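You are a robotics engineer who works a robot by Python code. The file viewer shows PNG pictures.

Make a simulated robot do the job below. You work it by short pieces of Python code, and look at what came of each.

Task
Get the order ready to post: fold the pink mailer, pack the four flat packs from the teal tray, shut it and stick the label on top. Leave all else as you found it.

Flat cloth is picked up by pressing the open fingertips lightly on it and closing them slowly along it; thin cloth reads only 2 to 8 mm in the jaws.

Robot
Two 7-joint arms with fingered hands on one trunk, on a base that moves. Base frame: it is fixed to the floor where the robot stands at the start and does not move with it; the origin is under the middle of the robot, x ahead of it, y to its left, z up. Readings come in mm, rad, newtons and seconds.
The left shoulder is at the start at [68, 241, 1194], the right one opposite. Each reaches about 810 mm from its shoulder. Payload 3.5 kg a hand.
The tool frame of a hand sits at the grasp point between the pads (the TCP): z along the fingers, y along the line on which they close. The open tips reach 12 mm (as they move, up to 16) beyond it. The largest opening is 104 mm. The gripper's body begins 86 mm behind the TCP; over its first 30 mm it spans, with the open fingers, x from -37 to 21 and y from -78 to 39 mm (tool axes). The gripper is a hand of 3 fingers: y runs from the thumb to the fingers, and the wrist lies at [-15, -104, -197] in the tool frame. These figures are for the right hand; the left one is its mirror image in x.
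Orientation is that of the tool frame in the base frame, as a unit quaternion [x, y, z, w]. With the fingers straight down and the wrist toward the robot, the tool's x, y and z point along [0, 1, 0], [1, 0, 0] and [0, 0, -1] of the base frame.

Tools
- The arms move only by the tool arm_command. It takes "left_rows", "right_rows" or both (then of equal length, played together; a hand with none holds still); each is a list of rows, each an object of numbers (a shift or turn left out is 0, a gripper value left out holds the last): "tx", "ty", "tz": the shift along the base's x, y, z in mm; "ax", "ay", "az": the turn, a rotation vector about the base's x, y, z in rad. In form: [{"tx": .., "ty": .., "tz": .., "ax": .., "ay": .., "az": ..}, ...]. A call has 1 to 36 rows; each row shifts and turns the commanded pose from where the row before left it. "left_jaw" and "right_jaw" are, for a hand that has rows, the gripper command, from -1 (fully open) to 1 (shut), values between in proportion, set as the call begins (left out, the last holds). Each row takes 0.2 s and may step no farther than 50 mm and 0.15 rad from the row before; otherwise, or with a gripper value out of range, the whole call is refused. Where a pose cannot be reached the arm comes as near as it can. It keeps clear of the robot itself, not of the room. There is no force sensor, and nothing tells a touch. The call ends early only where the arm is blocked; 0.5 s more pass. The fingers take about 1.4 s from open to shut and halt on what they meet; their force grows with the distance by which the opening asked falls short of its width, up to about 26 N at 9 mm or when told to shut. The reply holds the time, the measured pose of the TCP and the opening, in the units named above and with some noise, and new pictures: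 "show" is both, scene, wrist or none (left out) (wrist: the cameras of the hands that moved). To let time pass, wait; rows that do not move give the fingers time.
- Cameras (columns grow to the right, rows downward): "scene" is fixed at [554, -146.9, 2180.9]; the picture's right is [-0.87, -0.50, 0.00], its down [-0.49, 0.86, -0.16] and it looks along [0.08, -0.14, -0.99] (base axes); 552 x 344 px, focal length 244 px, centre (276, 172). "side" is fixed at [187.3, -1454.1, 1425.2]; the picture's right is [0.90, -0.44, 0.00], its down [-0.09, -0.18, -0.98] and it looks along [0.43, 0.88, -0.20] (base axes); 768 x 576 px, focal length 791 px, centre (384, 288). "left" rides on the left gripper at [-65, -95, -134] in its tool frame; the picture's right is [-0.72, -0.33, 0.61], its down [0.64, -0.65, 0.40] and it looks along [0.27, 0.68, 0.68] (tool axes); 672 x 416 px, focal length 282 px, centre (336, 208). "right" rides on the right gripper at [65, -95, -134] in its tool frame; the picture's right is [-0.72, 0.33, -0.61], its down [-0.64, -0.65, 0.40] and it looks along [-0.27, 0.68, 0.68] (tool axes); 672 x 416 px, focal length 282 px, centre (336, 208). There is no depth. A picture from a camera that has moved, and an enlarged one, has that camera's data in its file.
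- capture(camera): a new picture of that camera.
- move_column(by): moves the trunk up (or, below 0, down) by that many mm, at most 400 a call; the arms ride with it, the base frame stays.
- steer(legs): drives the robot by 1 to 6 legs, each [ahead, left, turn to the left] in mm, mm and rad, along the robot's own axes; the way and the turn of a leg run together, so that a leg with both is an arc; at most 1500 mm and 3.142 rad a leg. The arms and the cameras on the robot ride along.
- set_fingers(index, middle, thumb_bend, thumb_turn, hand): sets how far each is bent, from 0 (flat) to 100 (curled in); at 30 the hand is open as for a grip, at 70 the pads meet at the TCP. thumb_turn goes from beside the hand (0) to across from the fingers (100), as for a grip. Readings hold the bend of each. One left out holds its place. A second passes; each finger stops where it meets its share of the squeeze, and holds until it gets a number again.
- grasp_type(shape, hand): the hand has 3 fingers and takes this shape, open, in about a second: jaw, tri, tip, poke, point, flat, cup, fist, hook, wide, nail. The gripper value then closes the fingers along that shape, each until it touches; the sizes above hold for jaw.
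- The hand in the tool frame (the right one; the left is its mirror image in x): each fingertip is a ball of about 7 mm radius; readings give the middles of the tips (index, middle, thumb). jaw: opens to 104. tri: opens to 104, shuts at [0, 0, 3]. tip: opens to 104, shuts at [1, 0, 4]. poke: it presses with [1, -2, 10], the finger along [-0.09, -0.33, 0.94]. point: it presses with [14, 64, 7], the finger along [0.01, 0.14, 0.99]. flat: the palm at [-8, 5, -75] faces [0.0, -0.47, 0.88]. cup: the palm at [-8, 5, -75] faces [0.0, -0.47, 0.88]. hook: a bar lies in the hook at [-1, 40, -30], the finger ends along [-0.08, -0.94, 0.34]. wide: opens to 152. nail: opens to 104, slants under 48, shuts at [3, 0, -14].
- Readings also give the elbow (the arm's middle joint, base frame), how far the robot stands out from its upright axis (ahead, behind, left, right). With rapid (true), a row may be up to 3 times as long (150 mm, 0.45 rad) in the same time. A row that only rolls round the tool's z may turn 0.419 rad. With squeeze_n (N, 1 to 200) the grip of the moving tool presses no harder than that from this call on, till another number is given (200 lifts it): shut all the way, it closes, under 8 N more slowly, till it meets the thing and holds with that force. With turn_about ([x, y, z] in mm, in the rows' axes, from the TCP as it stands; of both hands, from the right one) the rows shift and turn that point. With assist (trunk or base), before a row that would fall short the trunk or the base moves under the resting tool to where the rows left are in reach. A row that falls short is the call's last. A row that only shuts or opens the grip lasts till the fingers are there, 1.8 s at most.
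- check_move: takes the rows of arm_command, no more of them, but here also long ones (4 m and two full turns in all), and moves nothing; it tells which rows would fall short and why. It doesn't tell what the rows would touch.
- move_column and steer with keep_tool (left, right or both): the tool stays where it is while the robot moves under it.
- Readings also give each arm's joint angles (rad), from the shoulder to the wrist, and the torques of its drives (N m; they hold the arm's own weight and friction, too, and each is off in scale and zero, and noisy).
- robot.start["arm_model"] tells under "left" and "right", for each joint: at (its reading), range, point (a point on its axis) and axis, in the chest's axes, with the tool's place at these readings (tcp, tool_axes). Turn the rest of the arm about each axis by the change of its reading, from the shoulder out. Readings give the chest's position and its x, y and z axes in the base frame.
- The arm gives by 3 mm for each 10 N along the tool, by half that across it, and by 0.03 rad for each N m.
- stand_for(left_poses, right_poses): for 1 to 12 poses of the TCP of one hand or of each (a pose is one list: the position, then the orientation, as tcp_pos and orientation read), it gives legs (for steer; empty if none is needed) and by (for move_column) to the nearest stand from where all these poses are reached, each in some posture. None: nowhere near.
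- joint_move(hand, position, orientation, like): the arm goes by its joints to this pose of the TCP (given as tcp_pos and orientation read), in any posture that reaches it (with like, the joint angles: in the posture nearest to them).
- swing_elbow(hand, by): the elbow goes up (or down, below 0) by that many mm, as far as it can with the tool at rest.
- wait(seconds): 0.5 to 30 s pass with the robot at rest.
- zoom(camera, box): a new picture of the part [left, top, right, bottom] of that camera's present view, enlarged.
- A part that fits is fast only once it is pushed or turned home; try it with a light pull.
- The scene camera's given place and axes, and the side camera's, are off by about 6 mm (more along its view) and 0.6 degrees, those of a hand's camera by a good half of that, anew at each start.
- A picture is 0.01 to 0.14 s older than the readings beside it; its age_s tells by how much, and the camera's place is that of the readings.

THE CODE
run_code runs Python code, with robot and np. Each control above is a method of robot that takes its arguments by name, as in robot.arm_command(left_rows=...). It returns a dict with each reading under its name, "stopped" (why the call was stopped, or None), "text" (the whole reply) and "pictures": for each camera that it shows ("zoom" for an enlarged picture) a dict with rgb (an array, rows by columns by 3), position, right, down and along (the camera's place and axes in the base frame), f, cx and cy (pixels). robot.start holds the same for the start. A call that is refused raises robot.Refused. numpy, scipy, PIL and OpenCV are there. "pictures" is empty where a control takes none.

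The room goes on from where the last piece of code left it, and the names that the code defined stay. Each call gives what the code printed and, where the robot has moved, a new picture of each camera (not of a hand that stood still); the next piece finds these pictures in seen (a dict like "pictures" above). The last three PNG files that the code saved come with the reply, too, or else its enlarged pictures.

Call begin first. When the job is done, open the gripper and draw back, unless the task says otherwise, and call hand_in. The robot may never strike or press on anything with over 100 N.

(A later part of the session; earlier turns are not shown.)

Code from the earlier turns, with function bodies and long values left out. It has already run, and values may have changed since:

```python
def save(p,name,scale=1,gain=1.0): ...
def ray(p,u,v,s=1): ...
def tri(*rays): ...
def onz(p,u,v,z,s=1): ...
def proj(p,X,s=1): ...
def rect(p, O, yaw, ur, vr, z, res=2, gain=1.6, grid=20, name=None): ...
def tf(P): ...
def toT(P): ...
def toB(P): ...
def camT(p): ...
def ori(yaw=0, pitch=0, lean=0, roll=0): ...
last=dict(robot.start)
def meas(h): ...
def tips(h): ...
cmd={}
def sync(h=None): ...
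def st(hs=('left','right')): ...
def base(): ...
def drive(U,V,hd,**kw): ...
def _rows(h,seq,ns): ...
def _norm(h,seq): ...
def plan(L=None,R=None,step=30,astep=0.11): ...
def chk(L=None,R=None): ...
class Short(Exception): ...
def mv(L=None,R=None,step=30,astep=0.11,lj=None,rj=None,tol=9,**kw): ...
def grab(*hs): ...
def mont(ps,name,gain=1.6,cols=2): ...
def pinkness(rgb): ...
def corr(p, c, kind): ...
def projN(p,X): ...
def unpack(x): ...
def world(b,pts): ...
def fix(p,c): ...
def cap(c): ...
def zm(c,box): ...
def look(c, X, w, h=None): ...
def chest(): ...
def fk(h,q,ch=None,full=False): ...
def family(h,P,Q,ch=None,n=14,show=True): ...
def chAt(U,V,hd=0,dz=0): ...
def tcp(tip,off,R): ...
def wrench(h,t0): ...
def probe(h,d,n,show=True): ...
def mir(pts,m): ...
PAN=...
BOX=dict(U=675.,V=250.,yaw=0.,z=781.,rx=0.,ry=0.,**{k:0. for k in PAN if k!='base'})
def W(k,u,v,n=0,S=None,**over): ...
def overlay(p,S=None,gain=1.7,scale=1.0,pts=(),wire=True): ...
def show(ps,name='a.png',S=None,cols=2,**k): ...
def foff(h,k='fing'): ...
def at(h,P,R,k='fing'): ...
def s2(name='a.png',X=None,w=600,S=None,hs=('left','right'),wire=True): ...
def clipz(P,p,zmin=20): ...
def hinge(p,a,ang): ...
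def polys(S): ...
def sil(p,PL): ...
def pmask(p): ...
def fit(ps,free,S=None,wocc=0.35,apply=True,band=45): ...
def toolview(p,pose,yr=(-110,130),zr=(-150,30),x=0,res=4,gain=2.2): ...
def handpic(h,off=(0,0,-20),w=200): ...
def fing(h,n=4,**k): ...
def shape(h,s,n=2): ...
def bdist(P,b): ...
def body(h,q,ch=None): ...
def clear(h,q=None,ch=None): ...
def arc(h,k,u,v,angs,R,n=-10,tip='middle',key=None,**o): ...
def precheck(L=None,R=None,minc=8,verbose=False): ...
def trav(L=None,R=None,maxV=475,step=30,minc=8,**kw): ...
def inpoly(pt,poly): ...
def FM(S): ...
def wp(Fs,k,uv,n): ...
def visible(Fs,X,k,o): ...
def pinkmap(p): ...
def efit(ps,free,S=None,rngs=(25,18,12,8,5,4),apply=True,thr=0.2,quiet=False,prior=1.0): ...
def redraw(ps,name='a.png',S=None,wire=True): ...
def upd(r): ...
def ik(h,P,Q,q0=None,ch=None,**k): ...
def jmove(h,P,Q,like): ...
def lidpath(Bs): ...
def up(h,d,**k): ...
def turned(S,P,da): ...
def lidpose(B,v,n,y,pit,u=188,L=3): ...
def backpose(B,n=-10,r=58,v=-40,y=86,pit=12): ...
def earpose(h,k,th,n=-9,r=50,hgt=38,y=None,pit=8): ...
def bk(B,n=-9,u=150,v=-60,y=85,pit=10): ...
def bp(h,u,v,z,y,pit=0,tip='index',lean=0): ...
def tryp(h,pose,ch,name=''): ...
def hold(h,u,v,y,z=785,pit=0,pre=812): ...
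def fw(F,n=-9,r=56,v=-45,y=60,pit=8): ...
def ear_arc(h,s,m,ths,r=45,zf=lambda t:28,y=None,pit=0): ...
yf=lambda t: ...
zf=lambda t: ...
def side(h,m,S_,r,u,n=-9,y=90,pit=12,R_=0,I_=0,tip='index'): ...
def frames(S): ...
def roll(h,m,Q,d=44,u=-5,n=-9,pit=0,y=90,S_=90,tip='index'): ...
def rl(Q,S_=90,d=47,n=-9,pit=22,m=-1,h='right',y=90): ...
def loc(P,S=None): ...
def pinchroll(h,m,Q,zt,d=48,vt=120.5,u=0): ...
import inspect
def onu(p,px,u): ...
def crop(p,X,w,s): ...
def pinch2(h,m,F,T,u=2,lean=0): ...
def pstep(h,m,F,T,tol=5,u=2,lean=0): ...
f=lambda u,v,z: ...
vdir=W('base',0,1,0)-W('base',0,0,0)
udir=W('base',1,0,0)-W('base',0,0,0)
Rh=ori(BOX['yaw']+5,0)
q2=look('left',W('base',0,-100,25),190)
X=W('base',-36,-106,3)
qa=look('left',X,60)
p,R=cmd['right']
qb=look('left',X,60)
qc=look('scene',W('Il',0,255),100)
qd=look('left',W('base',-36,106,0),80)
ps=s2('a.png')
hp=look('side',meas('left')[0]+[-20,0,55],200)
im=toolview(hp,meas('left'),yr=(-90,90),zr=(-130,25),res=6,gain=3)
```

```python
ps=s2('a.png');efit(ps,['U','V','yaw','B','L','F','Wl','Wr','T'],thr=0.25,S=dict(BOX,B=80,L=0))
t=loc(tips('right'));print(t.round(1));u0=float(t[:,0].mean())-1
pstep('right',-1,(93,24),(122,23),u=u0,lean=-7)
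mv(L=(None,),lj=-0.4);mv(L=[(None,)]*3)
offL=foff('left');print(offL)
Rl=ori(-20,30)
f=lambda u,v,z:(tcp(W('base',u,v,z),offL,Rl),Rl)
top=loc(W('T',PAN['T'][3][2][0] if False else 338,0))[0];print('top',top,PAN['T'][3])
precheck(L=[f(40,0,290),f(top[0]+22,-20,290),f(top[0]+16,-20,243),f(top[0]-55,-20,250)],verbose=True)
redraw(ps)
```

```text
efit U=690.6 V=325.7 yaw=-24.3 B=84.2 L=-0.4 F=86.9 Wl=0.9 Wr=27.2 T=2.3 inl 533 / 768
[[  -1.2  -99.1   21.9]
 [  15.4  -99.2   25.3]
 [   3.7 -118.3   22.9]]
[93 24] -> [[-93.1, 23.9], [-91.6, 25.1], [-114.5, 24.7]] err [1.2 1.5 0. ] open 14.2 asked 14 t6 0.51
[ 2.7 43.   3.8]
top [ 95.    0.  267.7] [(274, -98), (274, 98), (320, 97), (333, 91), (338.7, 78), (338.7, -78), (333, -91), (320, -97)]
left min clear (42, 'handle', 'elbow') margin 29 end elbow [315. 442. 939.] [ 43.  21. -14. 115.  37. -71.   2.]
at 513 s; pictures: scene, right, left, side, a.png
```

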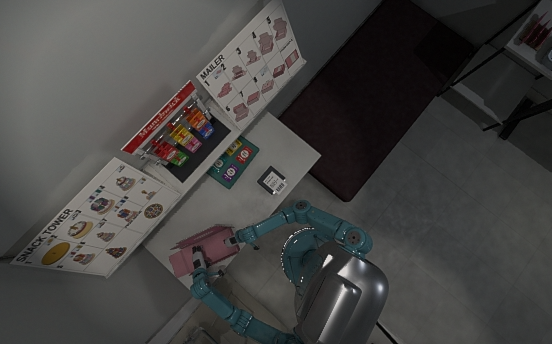

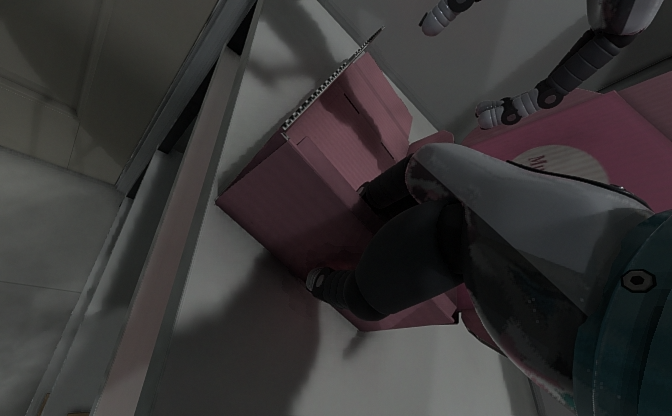

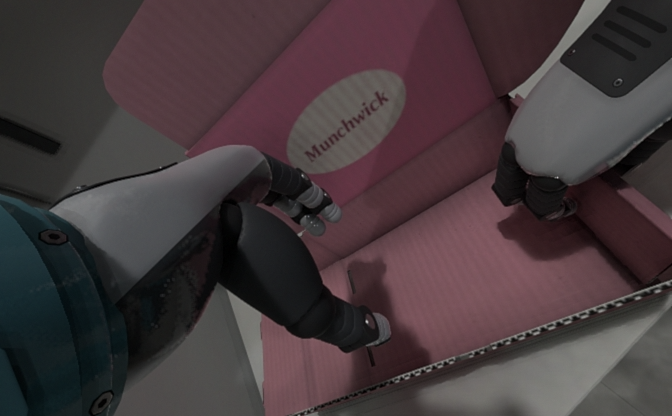

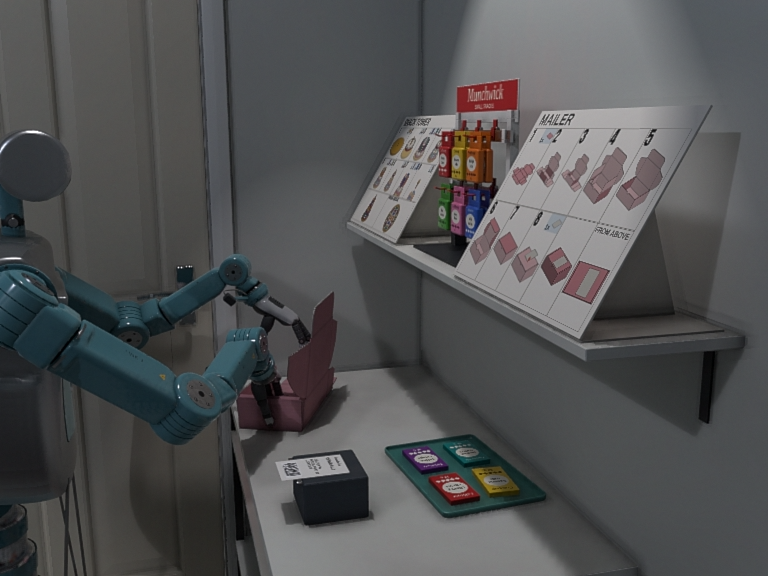

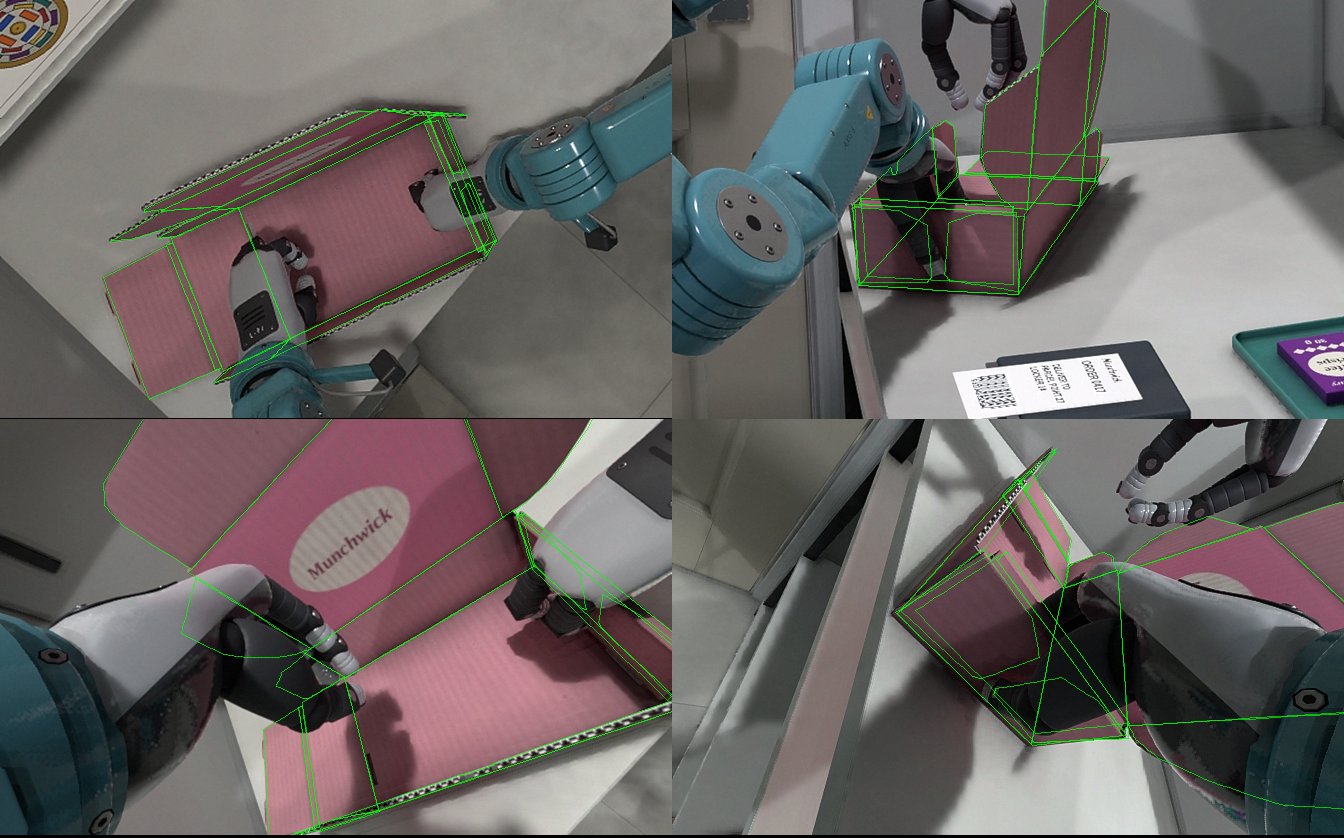

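```python
trav(L=[f(40,0,290),f(top[0]+22,-20,290),f(top[0]+14,-20,245)],maxV=480)
K=['U','V','yaw','B','L','F','Wr']
ps=s2('a.png');efit(ps,K,thr=0.25)
mv(L=f(top[0]-20,-20,248),step=8)
ps=s2('a.png');efit(ps,K,thr=0.25,S=dict(BOX,B=BOX['B']+3,L=BOX['L']+3))
mv(L=f(top[0]-42,-20,250),step=8)
ps=s2('a.png');efit(ps,K+['T'],thr=0.25,S=dict(BOX,B=BOX['B']+2,L=BOX['L']+3));redraw(ps)
print(loc(tips('right')).round(1))
```

```text
{'left': ((80, 'handle', 'elbow'), [358.0, 411.0, 959.0])}
efit U=692.5 V=326.6 yaw=-24.5 B=86.1 L=-0.3 F=86.3 Wr=27.0 inl 533 / 752
efit U=691.8 V=326.7 yaw=-24.3 B=88.5 L=4.8 F=86.3 Wr=29.4 inl 570 / 725
efit U=690.4 V=328.3 yaw=-23.7 B=90.2 L=7.6 F=85.3 Wr=25.6 T=3.5 inl 452 / 688
[[  -0.8  -92.9   22.1]
 [  16.3  -94.7   23.6]
 [   5.1 -121.7   22.3]]
at 520 s; pictures: scene, left, side, a.png
```

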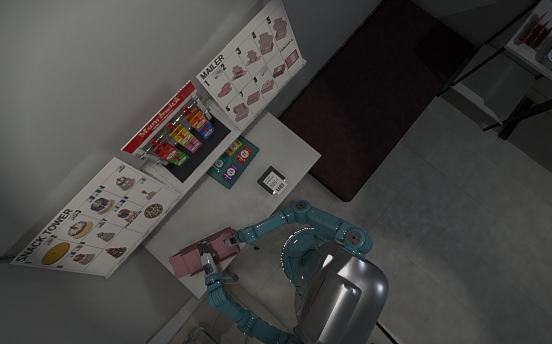

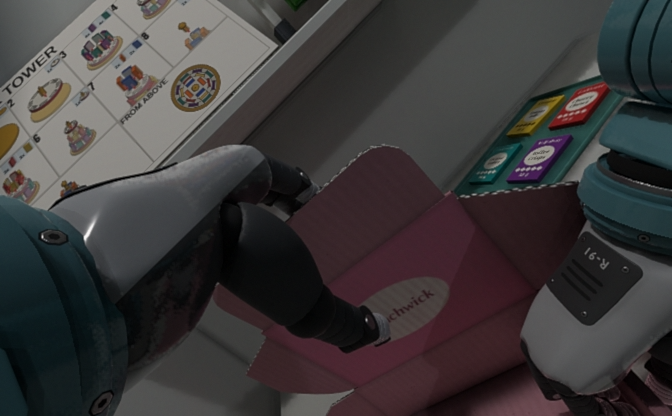

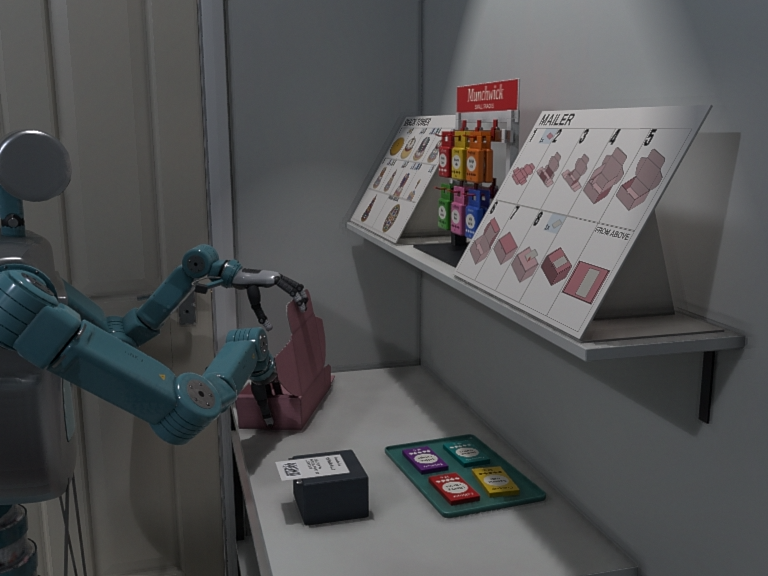

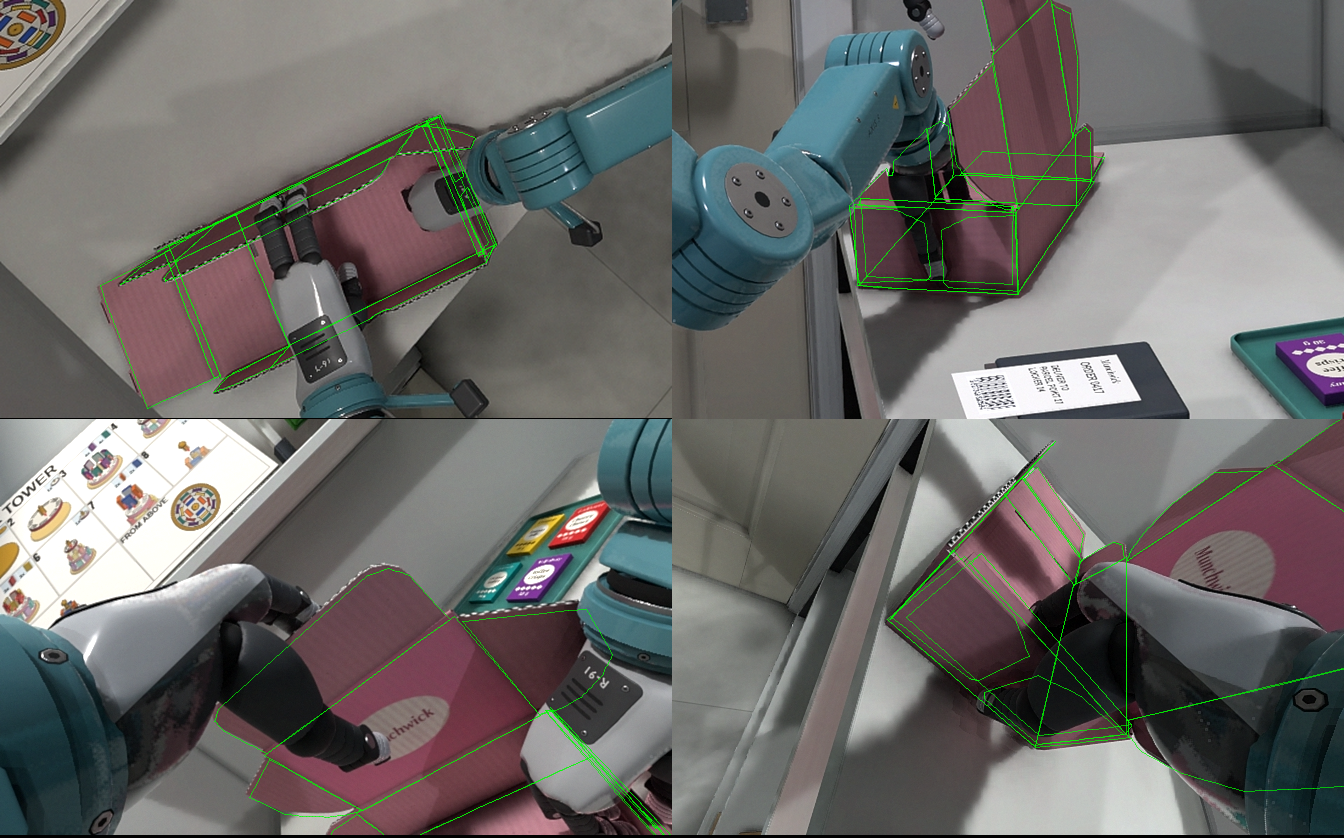

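```python
t=loc(tips('right'));u0=float(t[:,0].mean())-1
P,j=pinch2('right',-1,(100,22.5),(121,22),u=u0,lean=-7)
mv(R=[P]*5,rj=1,squeeze_n=9,step=2,tol=20)
print(last['right_opening'],loc(tips('right')).round(1).tolist())
# let go of the lid
mv(L=f(top[0]+5,-20,248),step=10,squeeze_n=200)
mv(L=f(top[0]+5,-20,295),step=20)
trav(L=[f(-20,-10,280)],maxV=480)
shape('left','point');print(last['left_fingertips'],last['left_bend'])
ps=s2('a.png');efit(ps,K+['T'],thr=0.25,S=dict(BOX,B=89,L=2));redraw(ps)
for y in (-20,-10,0):
  for pit in (0,15):
    try: precheck(L=[bp('left',-80,-60,170,y,pit),bp('left',-55,-107,110,y,pit),bp('left',-55,-107,75,y,pit)],verbose=True)
    except Exception as e: print(y,pit,e)
```

```text
10.3 [[-0.6, -99.5, 20.5], [16.8, -98.5, 22.8], [6.5, -119.2, 21.9]]
{'left': ((45, 'handle', 'fore'), [293.0, 475.0, 946.0])}
[[-13.2, 62.9, 0.9], [10.1, -7.4, -58.7], [-18.1, 29.9, -27.3]] [29.0, 100.0, 98.0, 87.0]
efit U=689.1 V=328.9 yaw=-22.2 B=89.5 L=-0.4 F=86.0 Wr=25.6 T=-0.3 inl 514 / 687
left min clear (13, 'handle', 'fore') margin 19 end elbow [260. 480. 933.] [ 34.  32. -23. 115.  53. -84. -13.]
left min clear (16, 'handle', 'fore') margin 20 end elbow [202. 468. 907.] [ 20.  31. -12. 116.  58. -68. -26.]
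left min clear (27, 'handle', 'fore') margin 17 end elbow [249. 473. 923.] [ 31.  31. -23. 121.  44. -85.  -1.]
left min clear (39, 'handle', 'fore') margin 16 end elbow [183. 456. 897.] [ 15.  29. -13. 123.  45. -67. -13.]
left min clear (42, 'handle', 'fore') margin 14 end elbow [244. 464. 915.] [ 29.  29. -25. 125.  35. -88.  11.]
left min clear (48, 'handle', 'fore') margin 9 end elbow [171. 442. 888.] [ 12.  27. -16. 129.  30. -68.   0.]
at 528 s; pictures: scene, left, side, a.png
```

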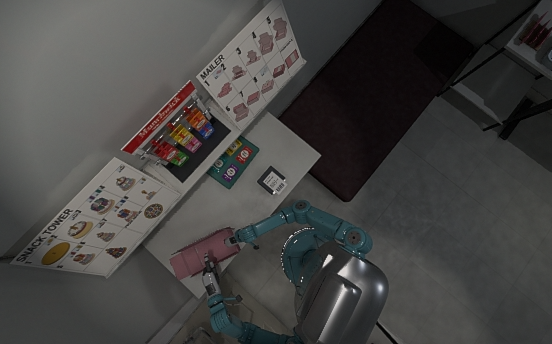

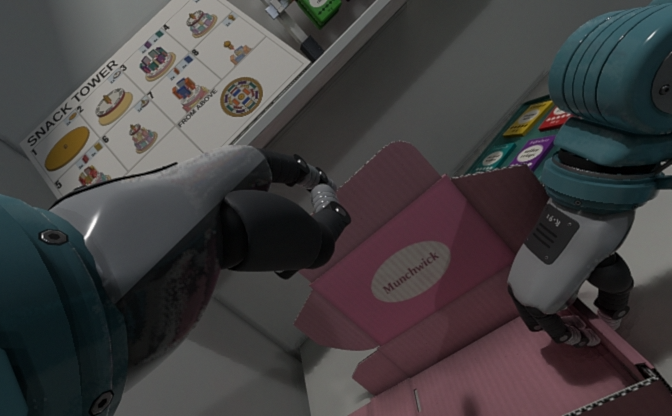

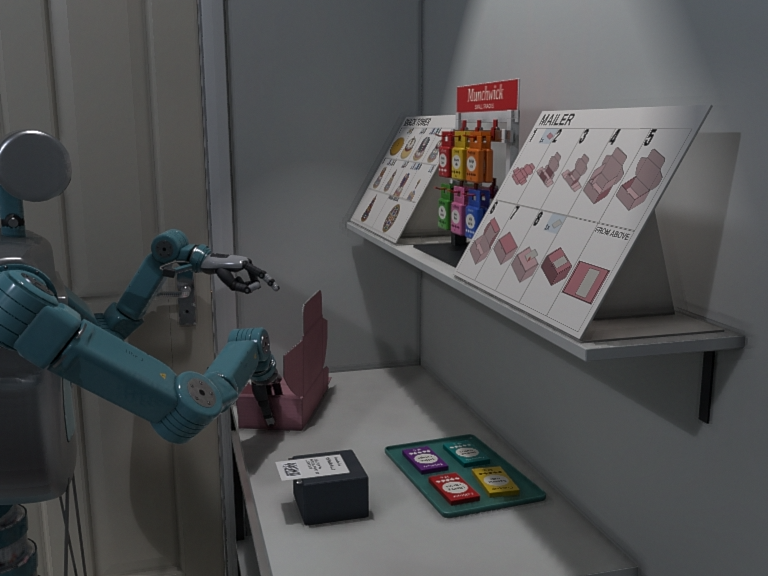

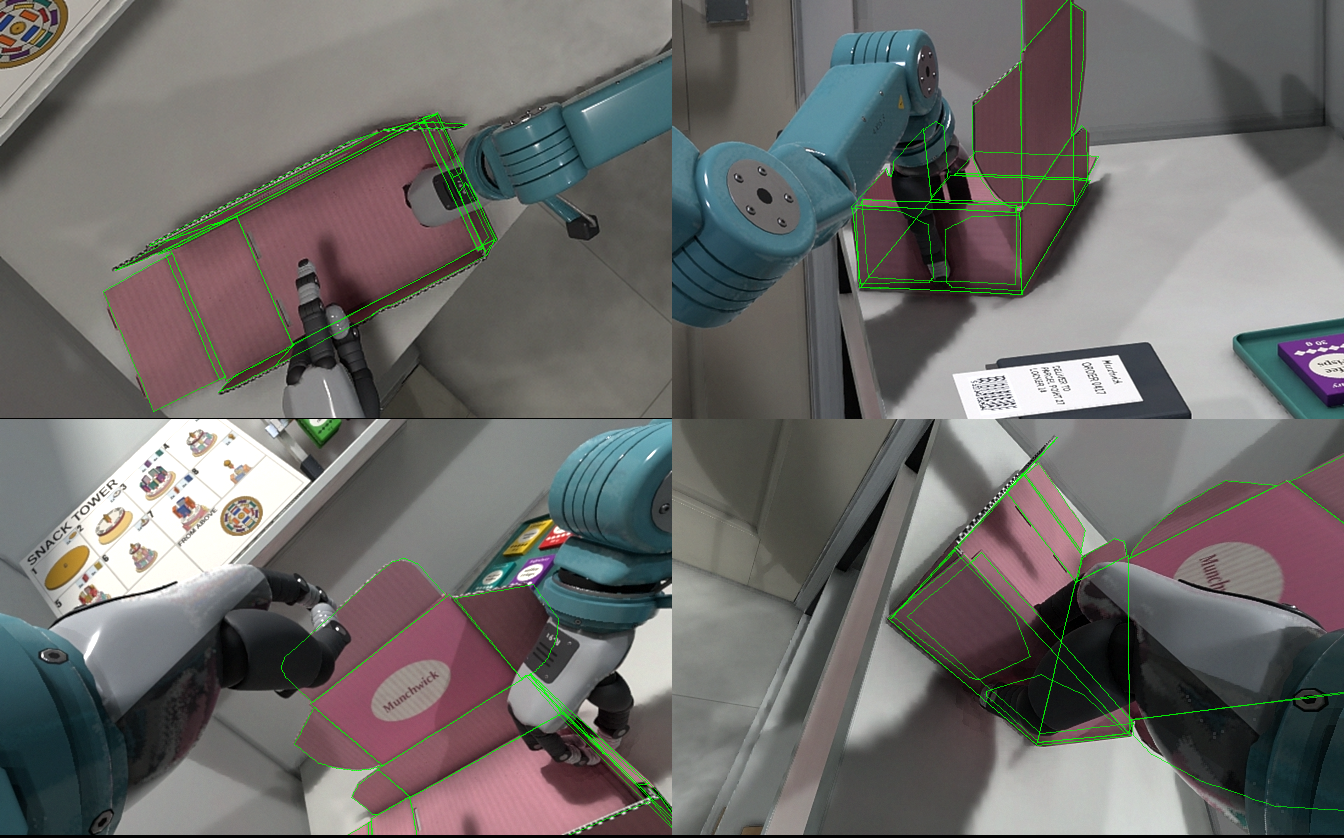

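```python
upd(robot.wait(seconds=0.5));print(last['left_fingertips'])
trav(L=[bp('left',-80,-60,170,-10,5),bp('left',-54,-107,115,-10,5)],maxV=480)
mv(L=bp('left',-54,-107,90,-10,5),step=10)
print(loc(tips('left')).round(1))
X=W('base',-54,-108,76)
qs=[look('left',X,90),look('right',X,90),look('side',X,150),look('scene',X,100)]
mont([overlay(q,gain=2.2,wire=False,pts=[tips('left')[0],W('Ir',-54,-190.5)]) for q in qs],'a.png')
```

```text
[[-13.2, 62.9, 0.9], [10.1, -7.4, -58.7], [-18.1, 29.9, -27.3]]
left elbow -> [300.9 414.8 919.3]
{'left': ((94, 'handle', 'fore'), [255.0, 439.0, 907.0])}
[[ -51.1 -105.5   89.6]
 [-121.1  -69.5  143.1]
 [ -86.7 -104.2  114.9]]
at 534 s; pictures: scene, left, side, a.png
```

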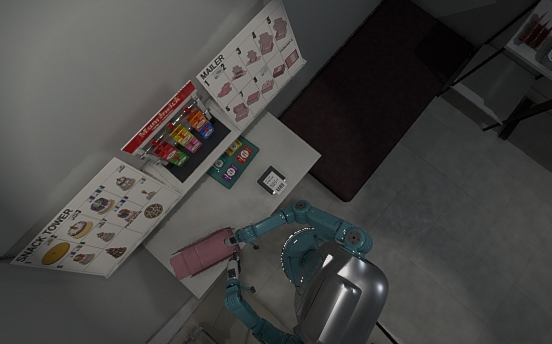

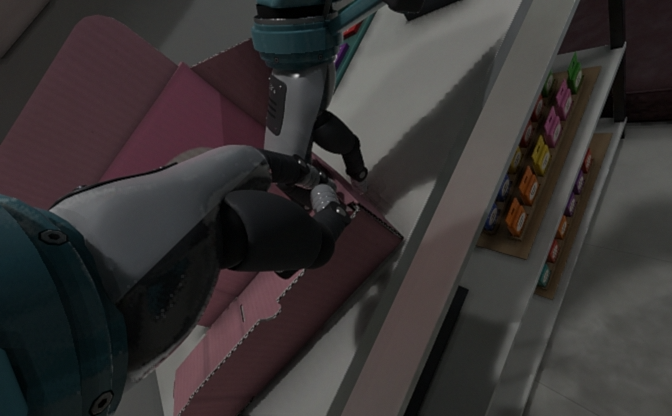

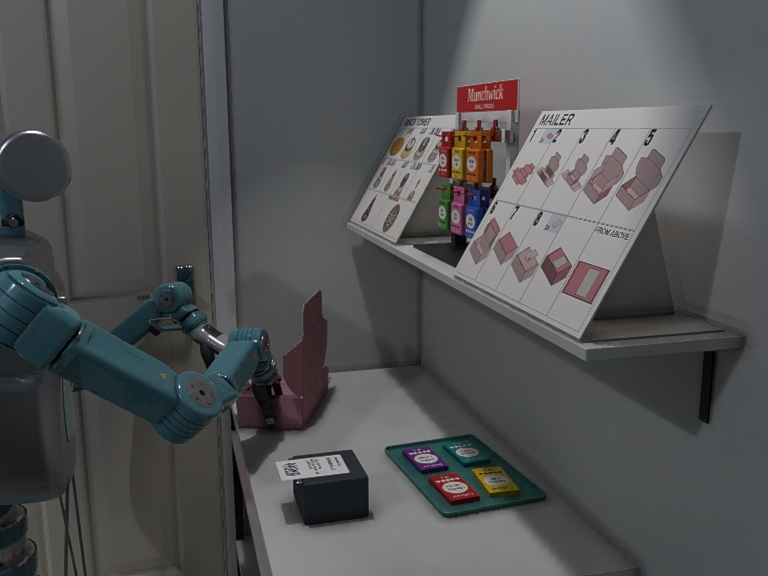

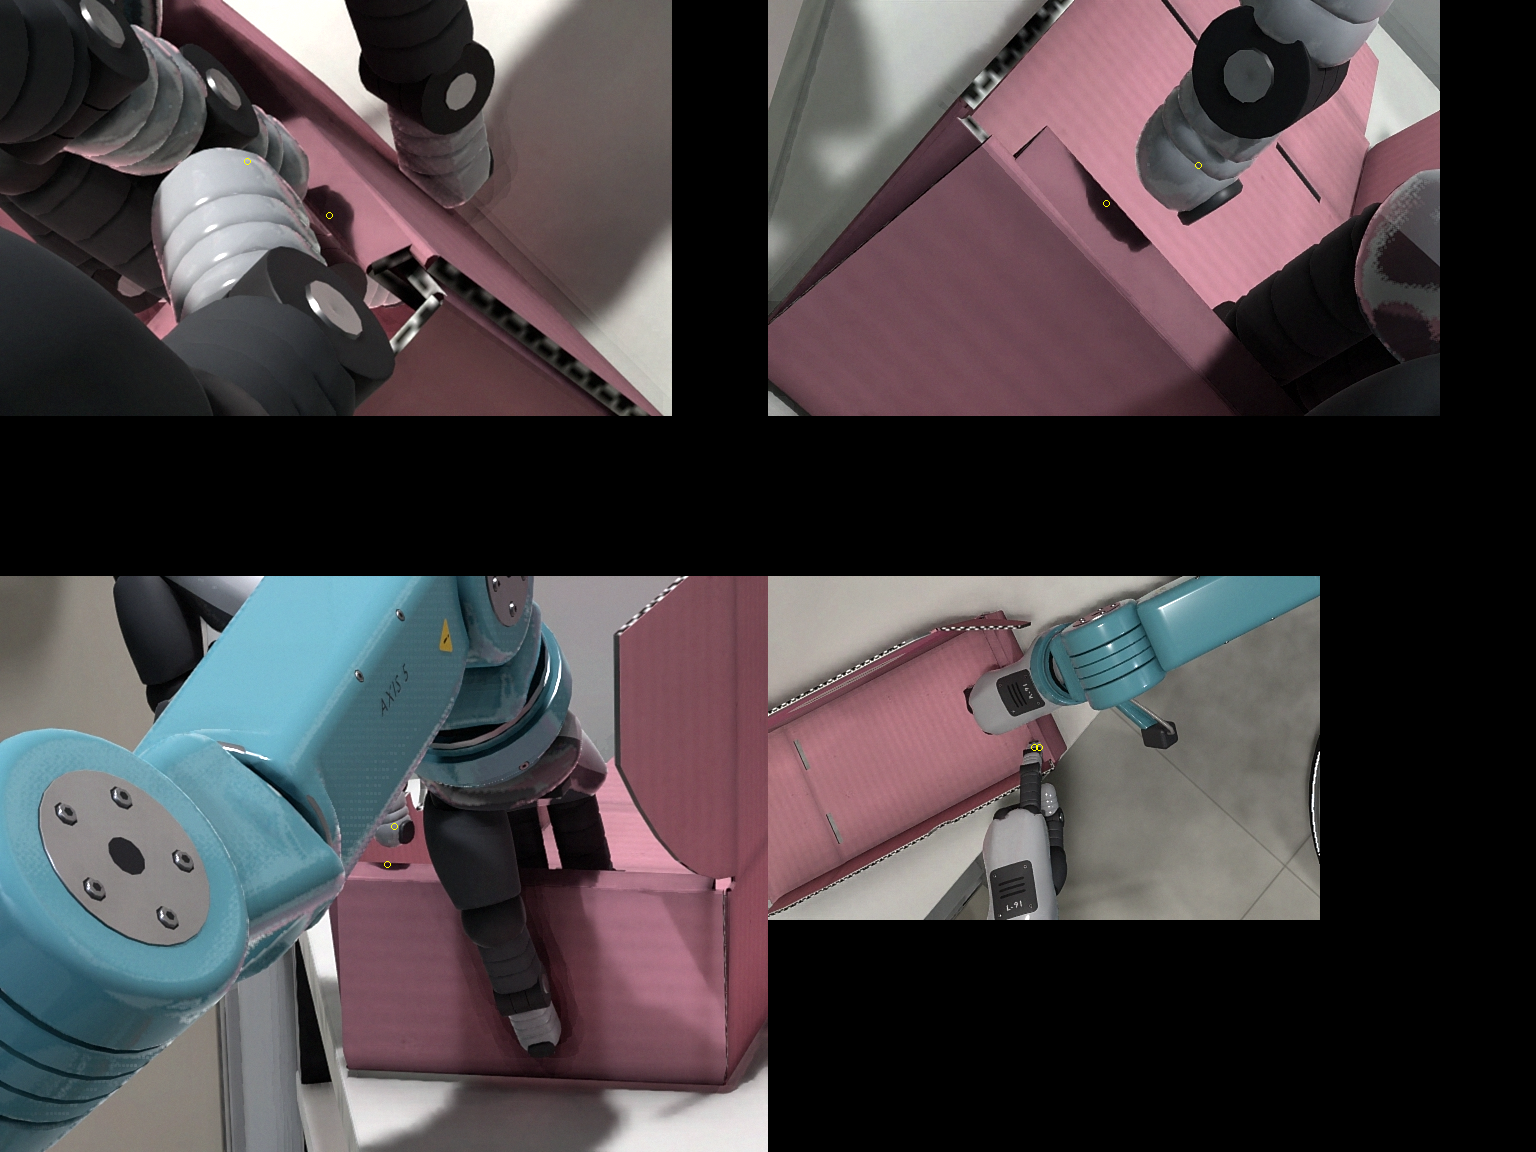

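```python
vdir=W('base',0,1,0)-W('base',0,0,0);udir=W('base',1,0,0)-W('base',0,0,0)
p,R=cmd['left'];p=p-vdir*2.5-udir*2
mv(L=(p,R));qs=[]
for dz in (4,7,10,13,16):
    mv(L=(p-[0,0,dz],R),step=3,tol=20)
    print(dz,loc(tips('left'))[0].round(1),(meas('left')[0]-cmd['left'][0]).round(1),last['left_bend'][0],'R',(meas('right')[0]-cmd['right'][0]).round(1),last['right_opening'])
    if dz>=7: qs.append(look('left',W('base',-62,-108,70),70))
mont(qs,'a.png',gain=2.2)
```

```text
4 [ -53.8 -108.4   85.2] [ 2.5  0.2 -0.8] 29.0 R [ 0.3  0.1 -1.1] 10.4
7 [ -53.1 -107.8   83.1] [3.3 0.6 0.1] 29.0 R [ 0.4  0.  -1.2] 10.4
10 [ -55.1 -108.2   81.6] [2.  1.2 0.3] 28.0 R [ 0.2  0.7 -1.1] 10.3
13 [ -54.8 -110.3   82. ] [1.7 0.2 2.8] 28.0 R [ 0.   0.7 -1.1] 9.4
16 [ -52.7 -109.2   80.2] [3.1 0.1 3.5] 27.0 R [ 0.1 -0.1 -1.4] 9.2
at 537 s; pictures: scene, left, side, a.png
```

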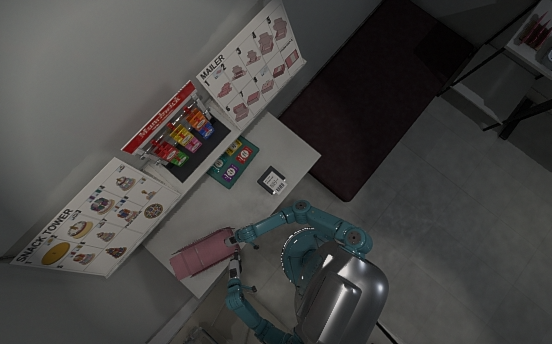

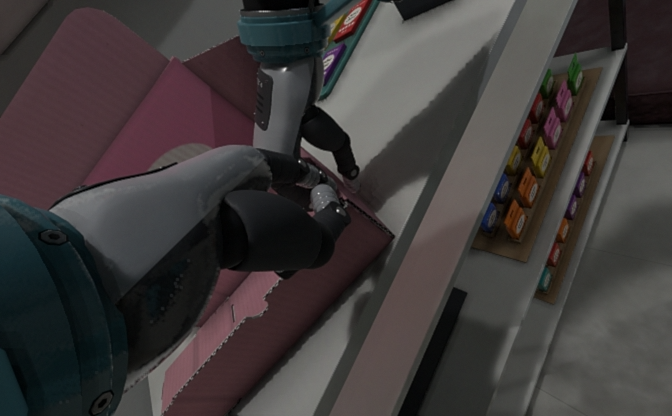

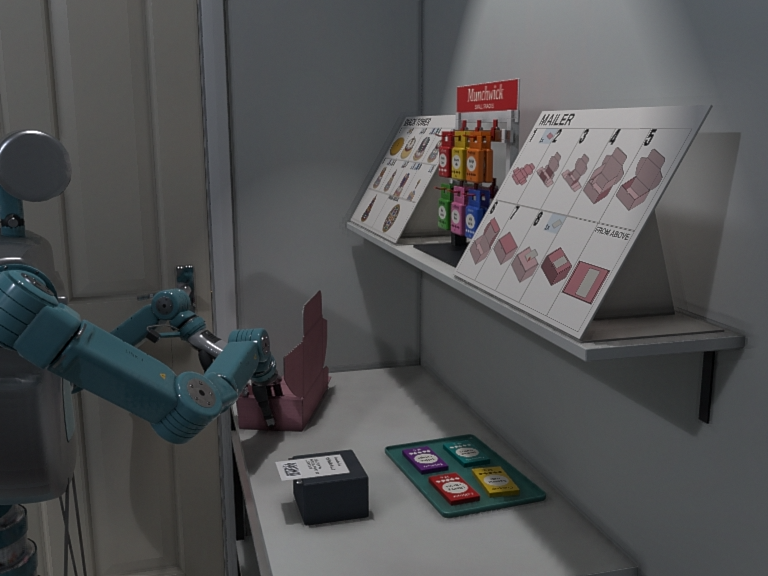

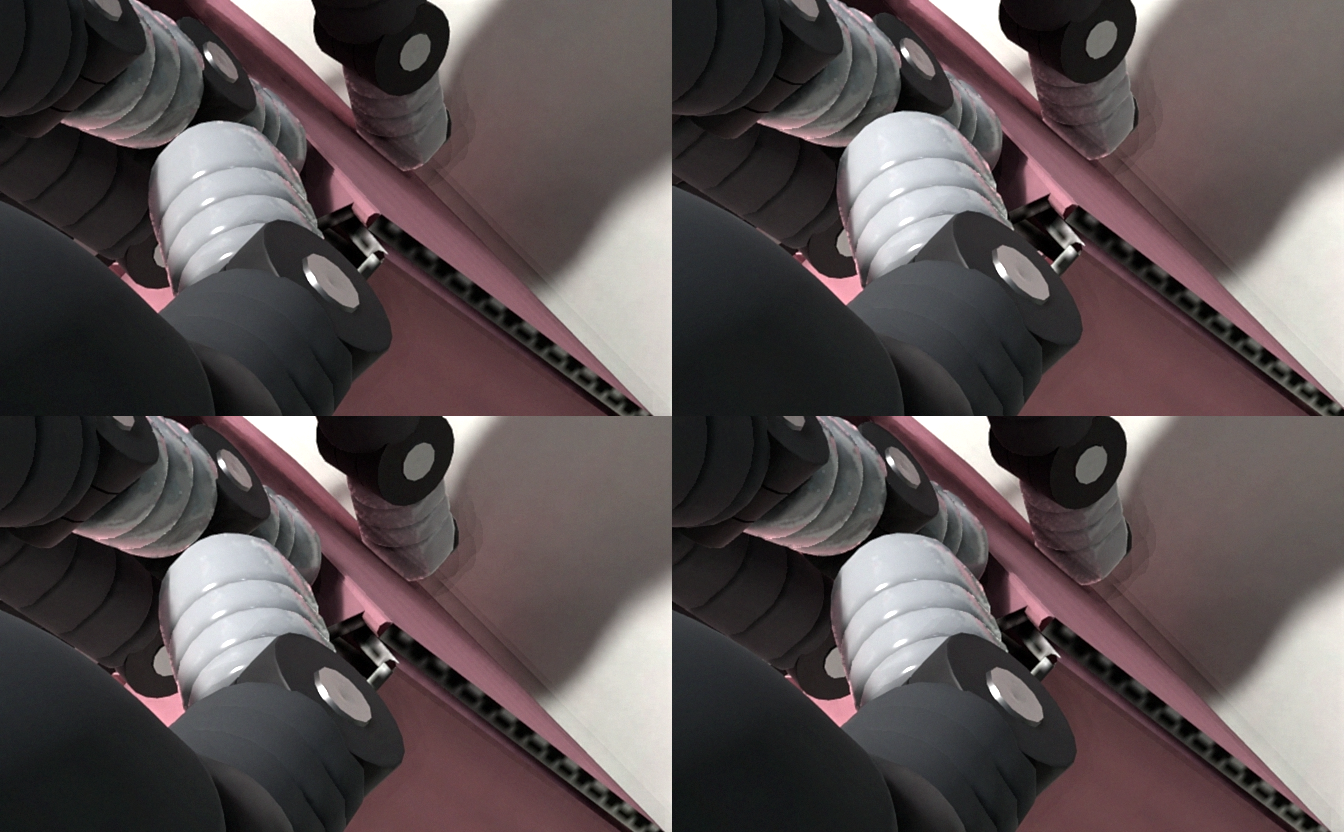

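```python
X=W('base',-54,-108,72)
qs=[look('right',X,70),look('side',W('base',0,-110,50),150)]
for dz in (19,22):
    mv(L=(p-[0,0,dz],R),step=3,tol=20)
    print(dz,loc(tips('left'))[0].round(1),(meas('left')[0]-cmd['left'][0]).round(1),last['left_bend'][0],'R',(meas('right')[0]-cmd['right'][0]).round(1),last['right_opening'])
qs+=[look('right',X,70),look('side',W('base',0,-110,50),150)]
mont(qs,'a.png',gain=2.2)
```

```text
19 [ -53.2 -110.4   80.4] [ 2.3 -0.8  6. ] 27.0 R [-0.  -0.1 -1.3] 9.1
22 [ -52.2 -109.4   79.3] [ 3.7 -0.3  7.4] 28.0 R [-0.2 -0.1 -1.3] 9.1
at 539 s; pictures: scene, side, a.png
```

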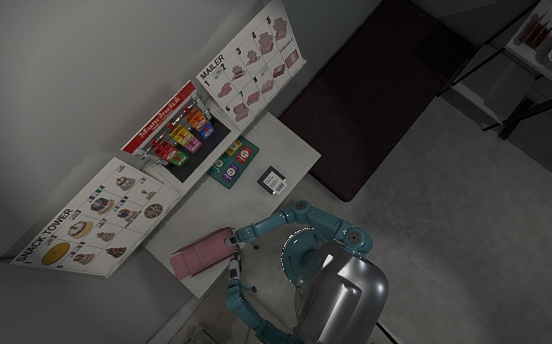

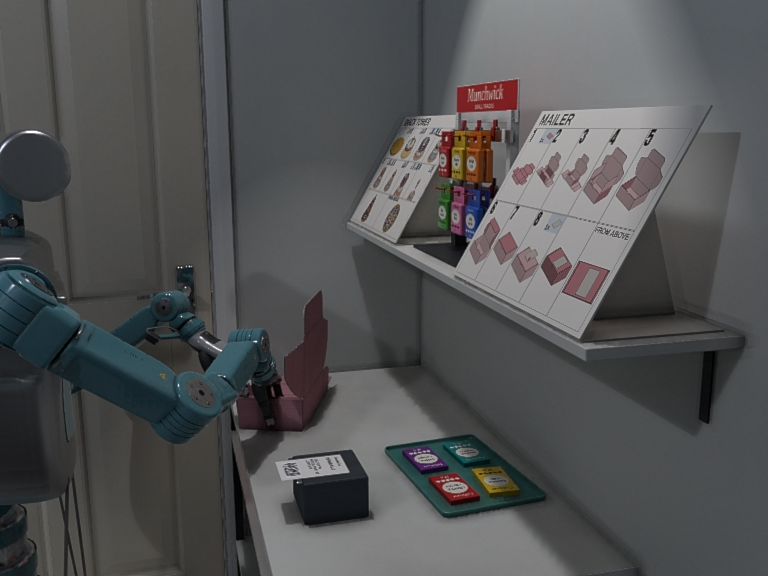

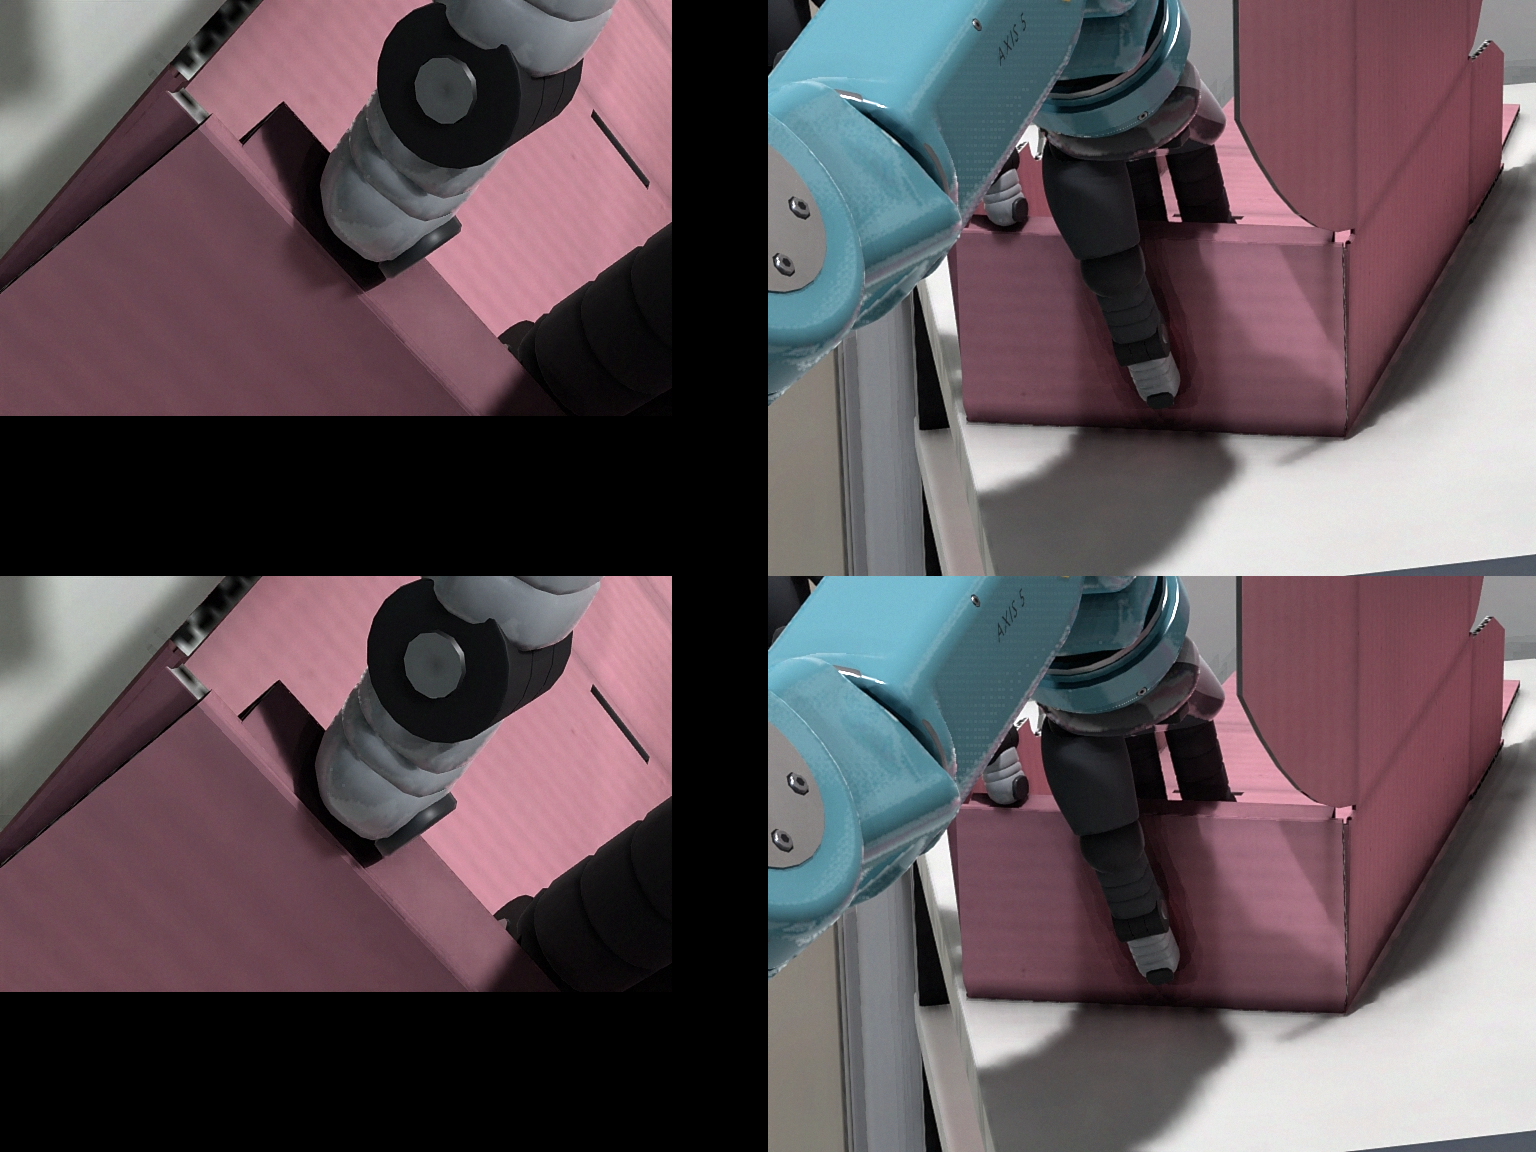

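```python
q=look('right',W('base',-66,-108,72),30);save(q,'a.png',1.5,2.6)
ims=[overlay(q,dict(BOX,Rr=r,Ir=180-r),gain=2.6) for r in (45,60,75,90)]
mont(ims,'b.png')
print(last['left_joint torques'])
```

```text
[2.02, 4.75, 0.76, -0.7, -1.09, -1.53, -0.21]
at 540 s; pictures: a.png, b.png
```

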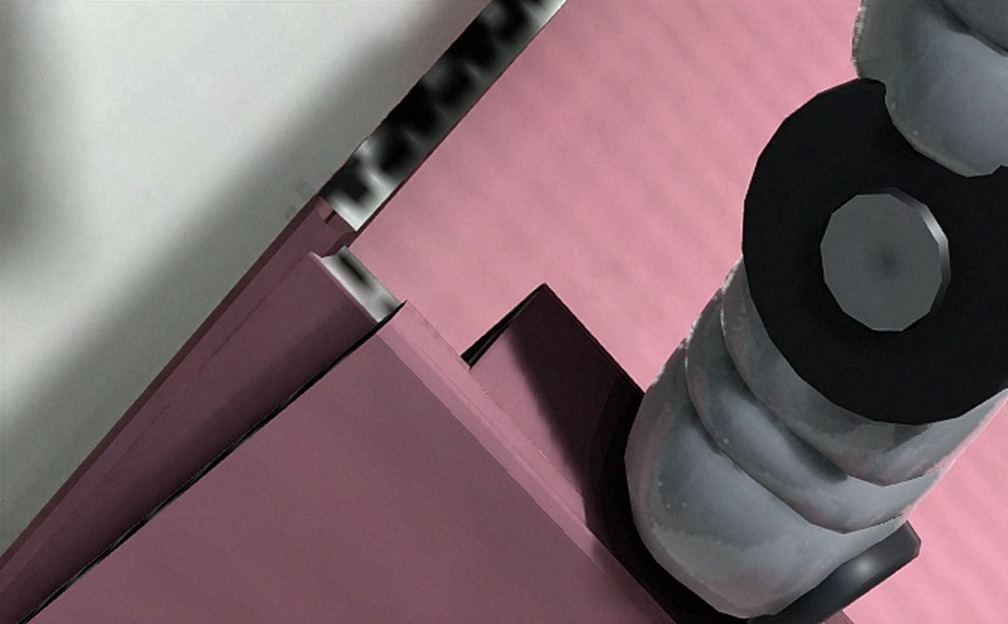

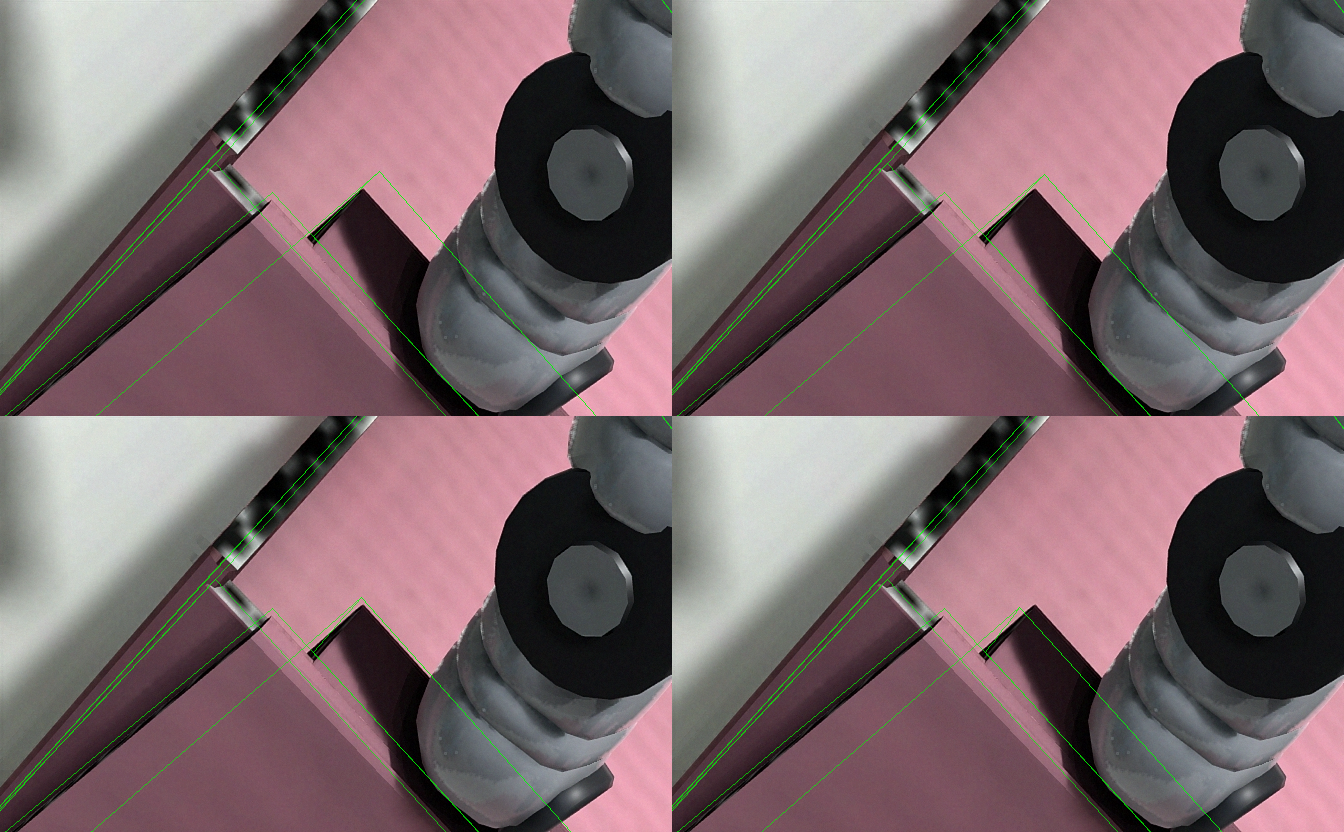

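```python
pr,Rr_=cmd['right'];qs=[]
for w_ in (13,17,24):
    mv(R=[(pr,Rr_)]*3,rj=1-w_/52,tol=20)
    print(w_,last['right_opening'],loc(tips('right')).round(1).tolist(),'L',loc(tips('left'))[0].round(1),(meas('left')[0]-cmd['left'][0]).round(1))
    qs.append(overlay(look('right',W('base',-66,-108,72),30),dict(BOX,Rr=90,Ir=90),gain=2.6))
qs.append(overlay(look('scene',W('base',0,-100,40),100),gain=2.2,wire=False))
mont(qs,'a.png')
```

```text
13 11.0 [[-2.7, -98.9, 21.8], [15.5, -98.4, 23.0], [4.3, -123.3, 22.1]] L [ -53.  -110.5   79.2] [ 3.5 -0.6  8.1]
17 17.6 [[-1.6, -95.8, 21.7], [15.6, -95.8, 22.4], [3.7, -127.5, 21.7]] L [ -52.9 -110.5   79.2] [ 3.6 -0.6  8.1]
24 25.0 [[-2.1, -92.4, 22.0], [15.5, -92.6, 22.3], [3.6, -132.1, 21.4]] L [ -51.7 -109.3   79.6] [ 3.9 -0.9  7.8]
at 543 s; pictures: scene, right, left, side, a.png
```

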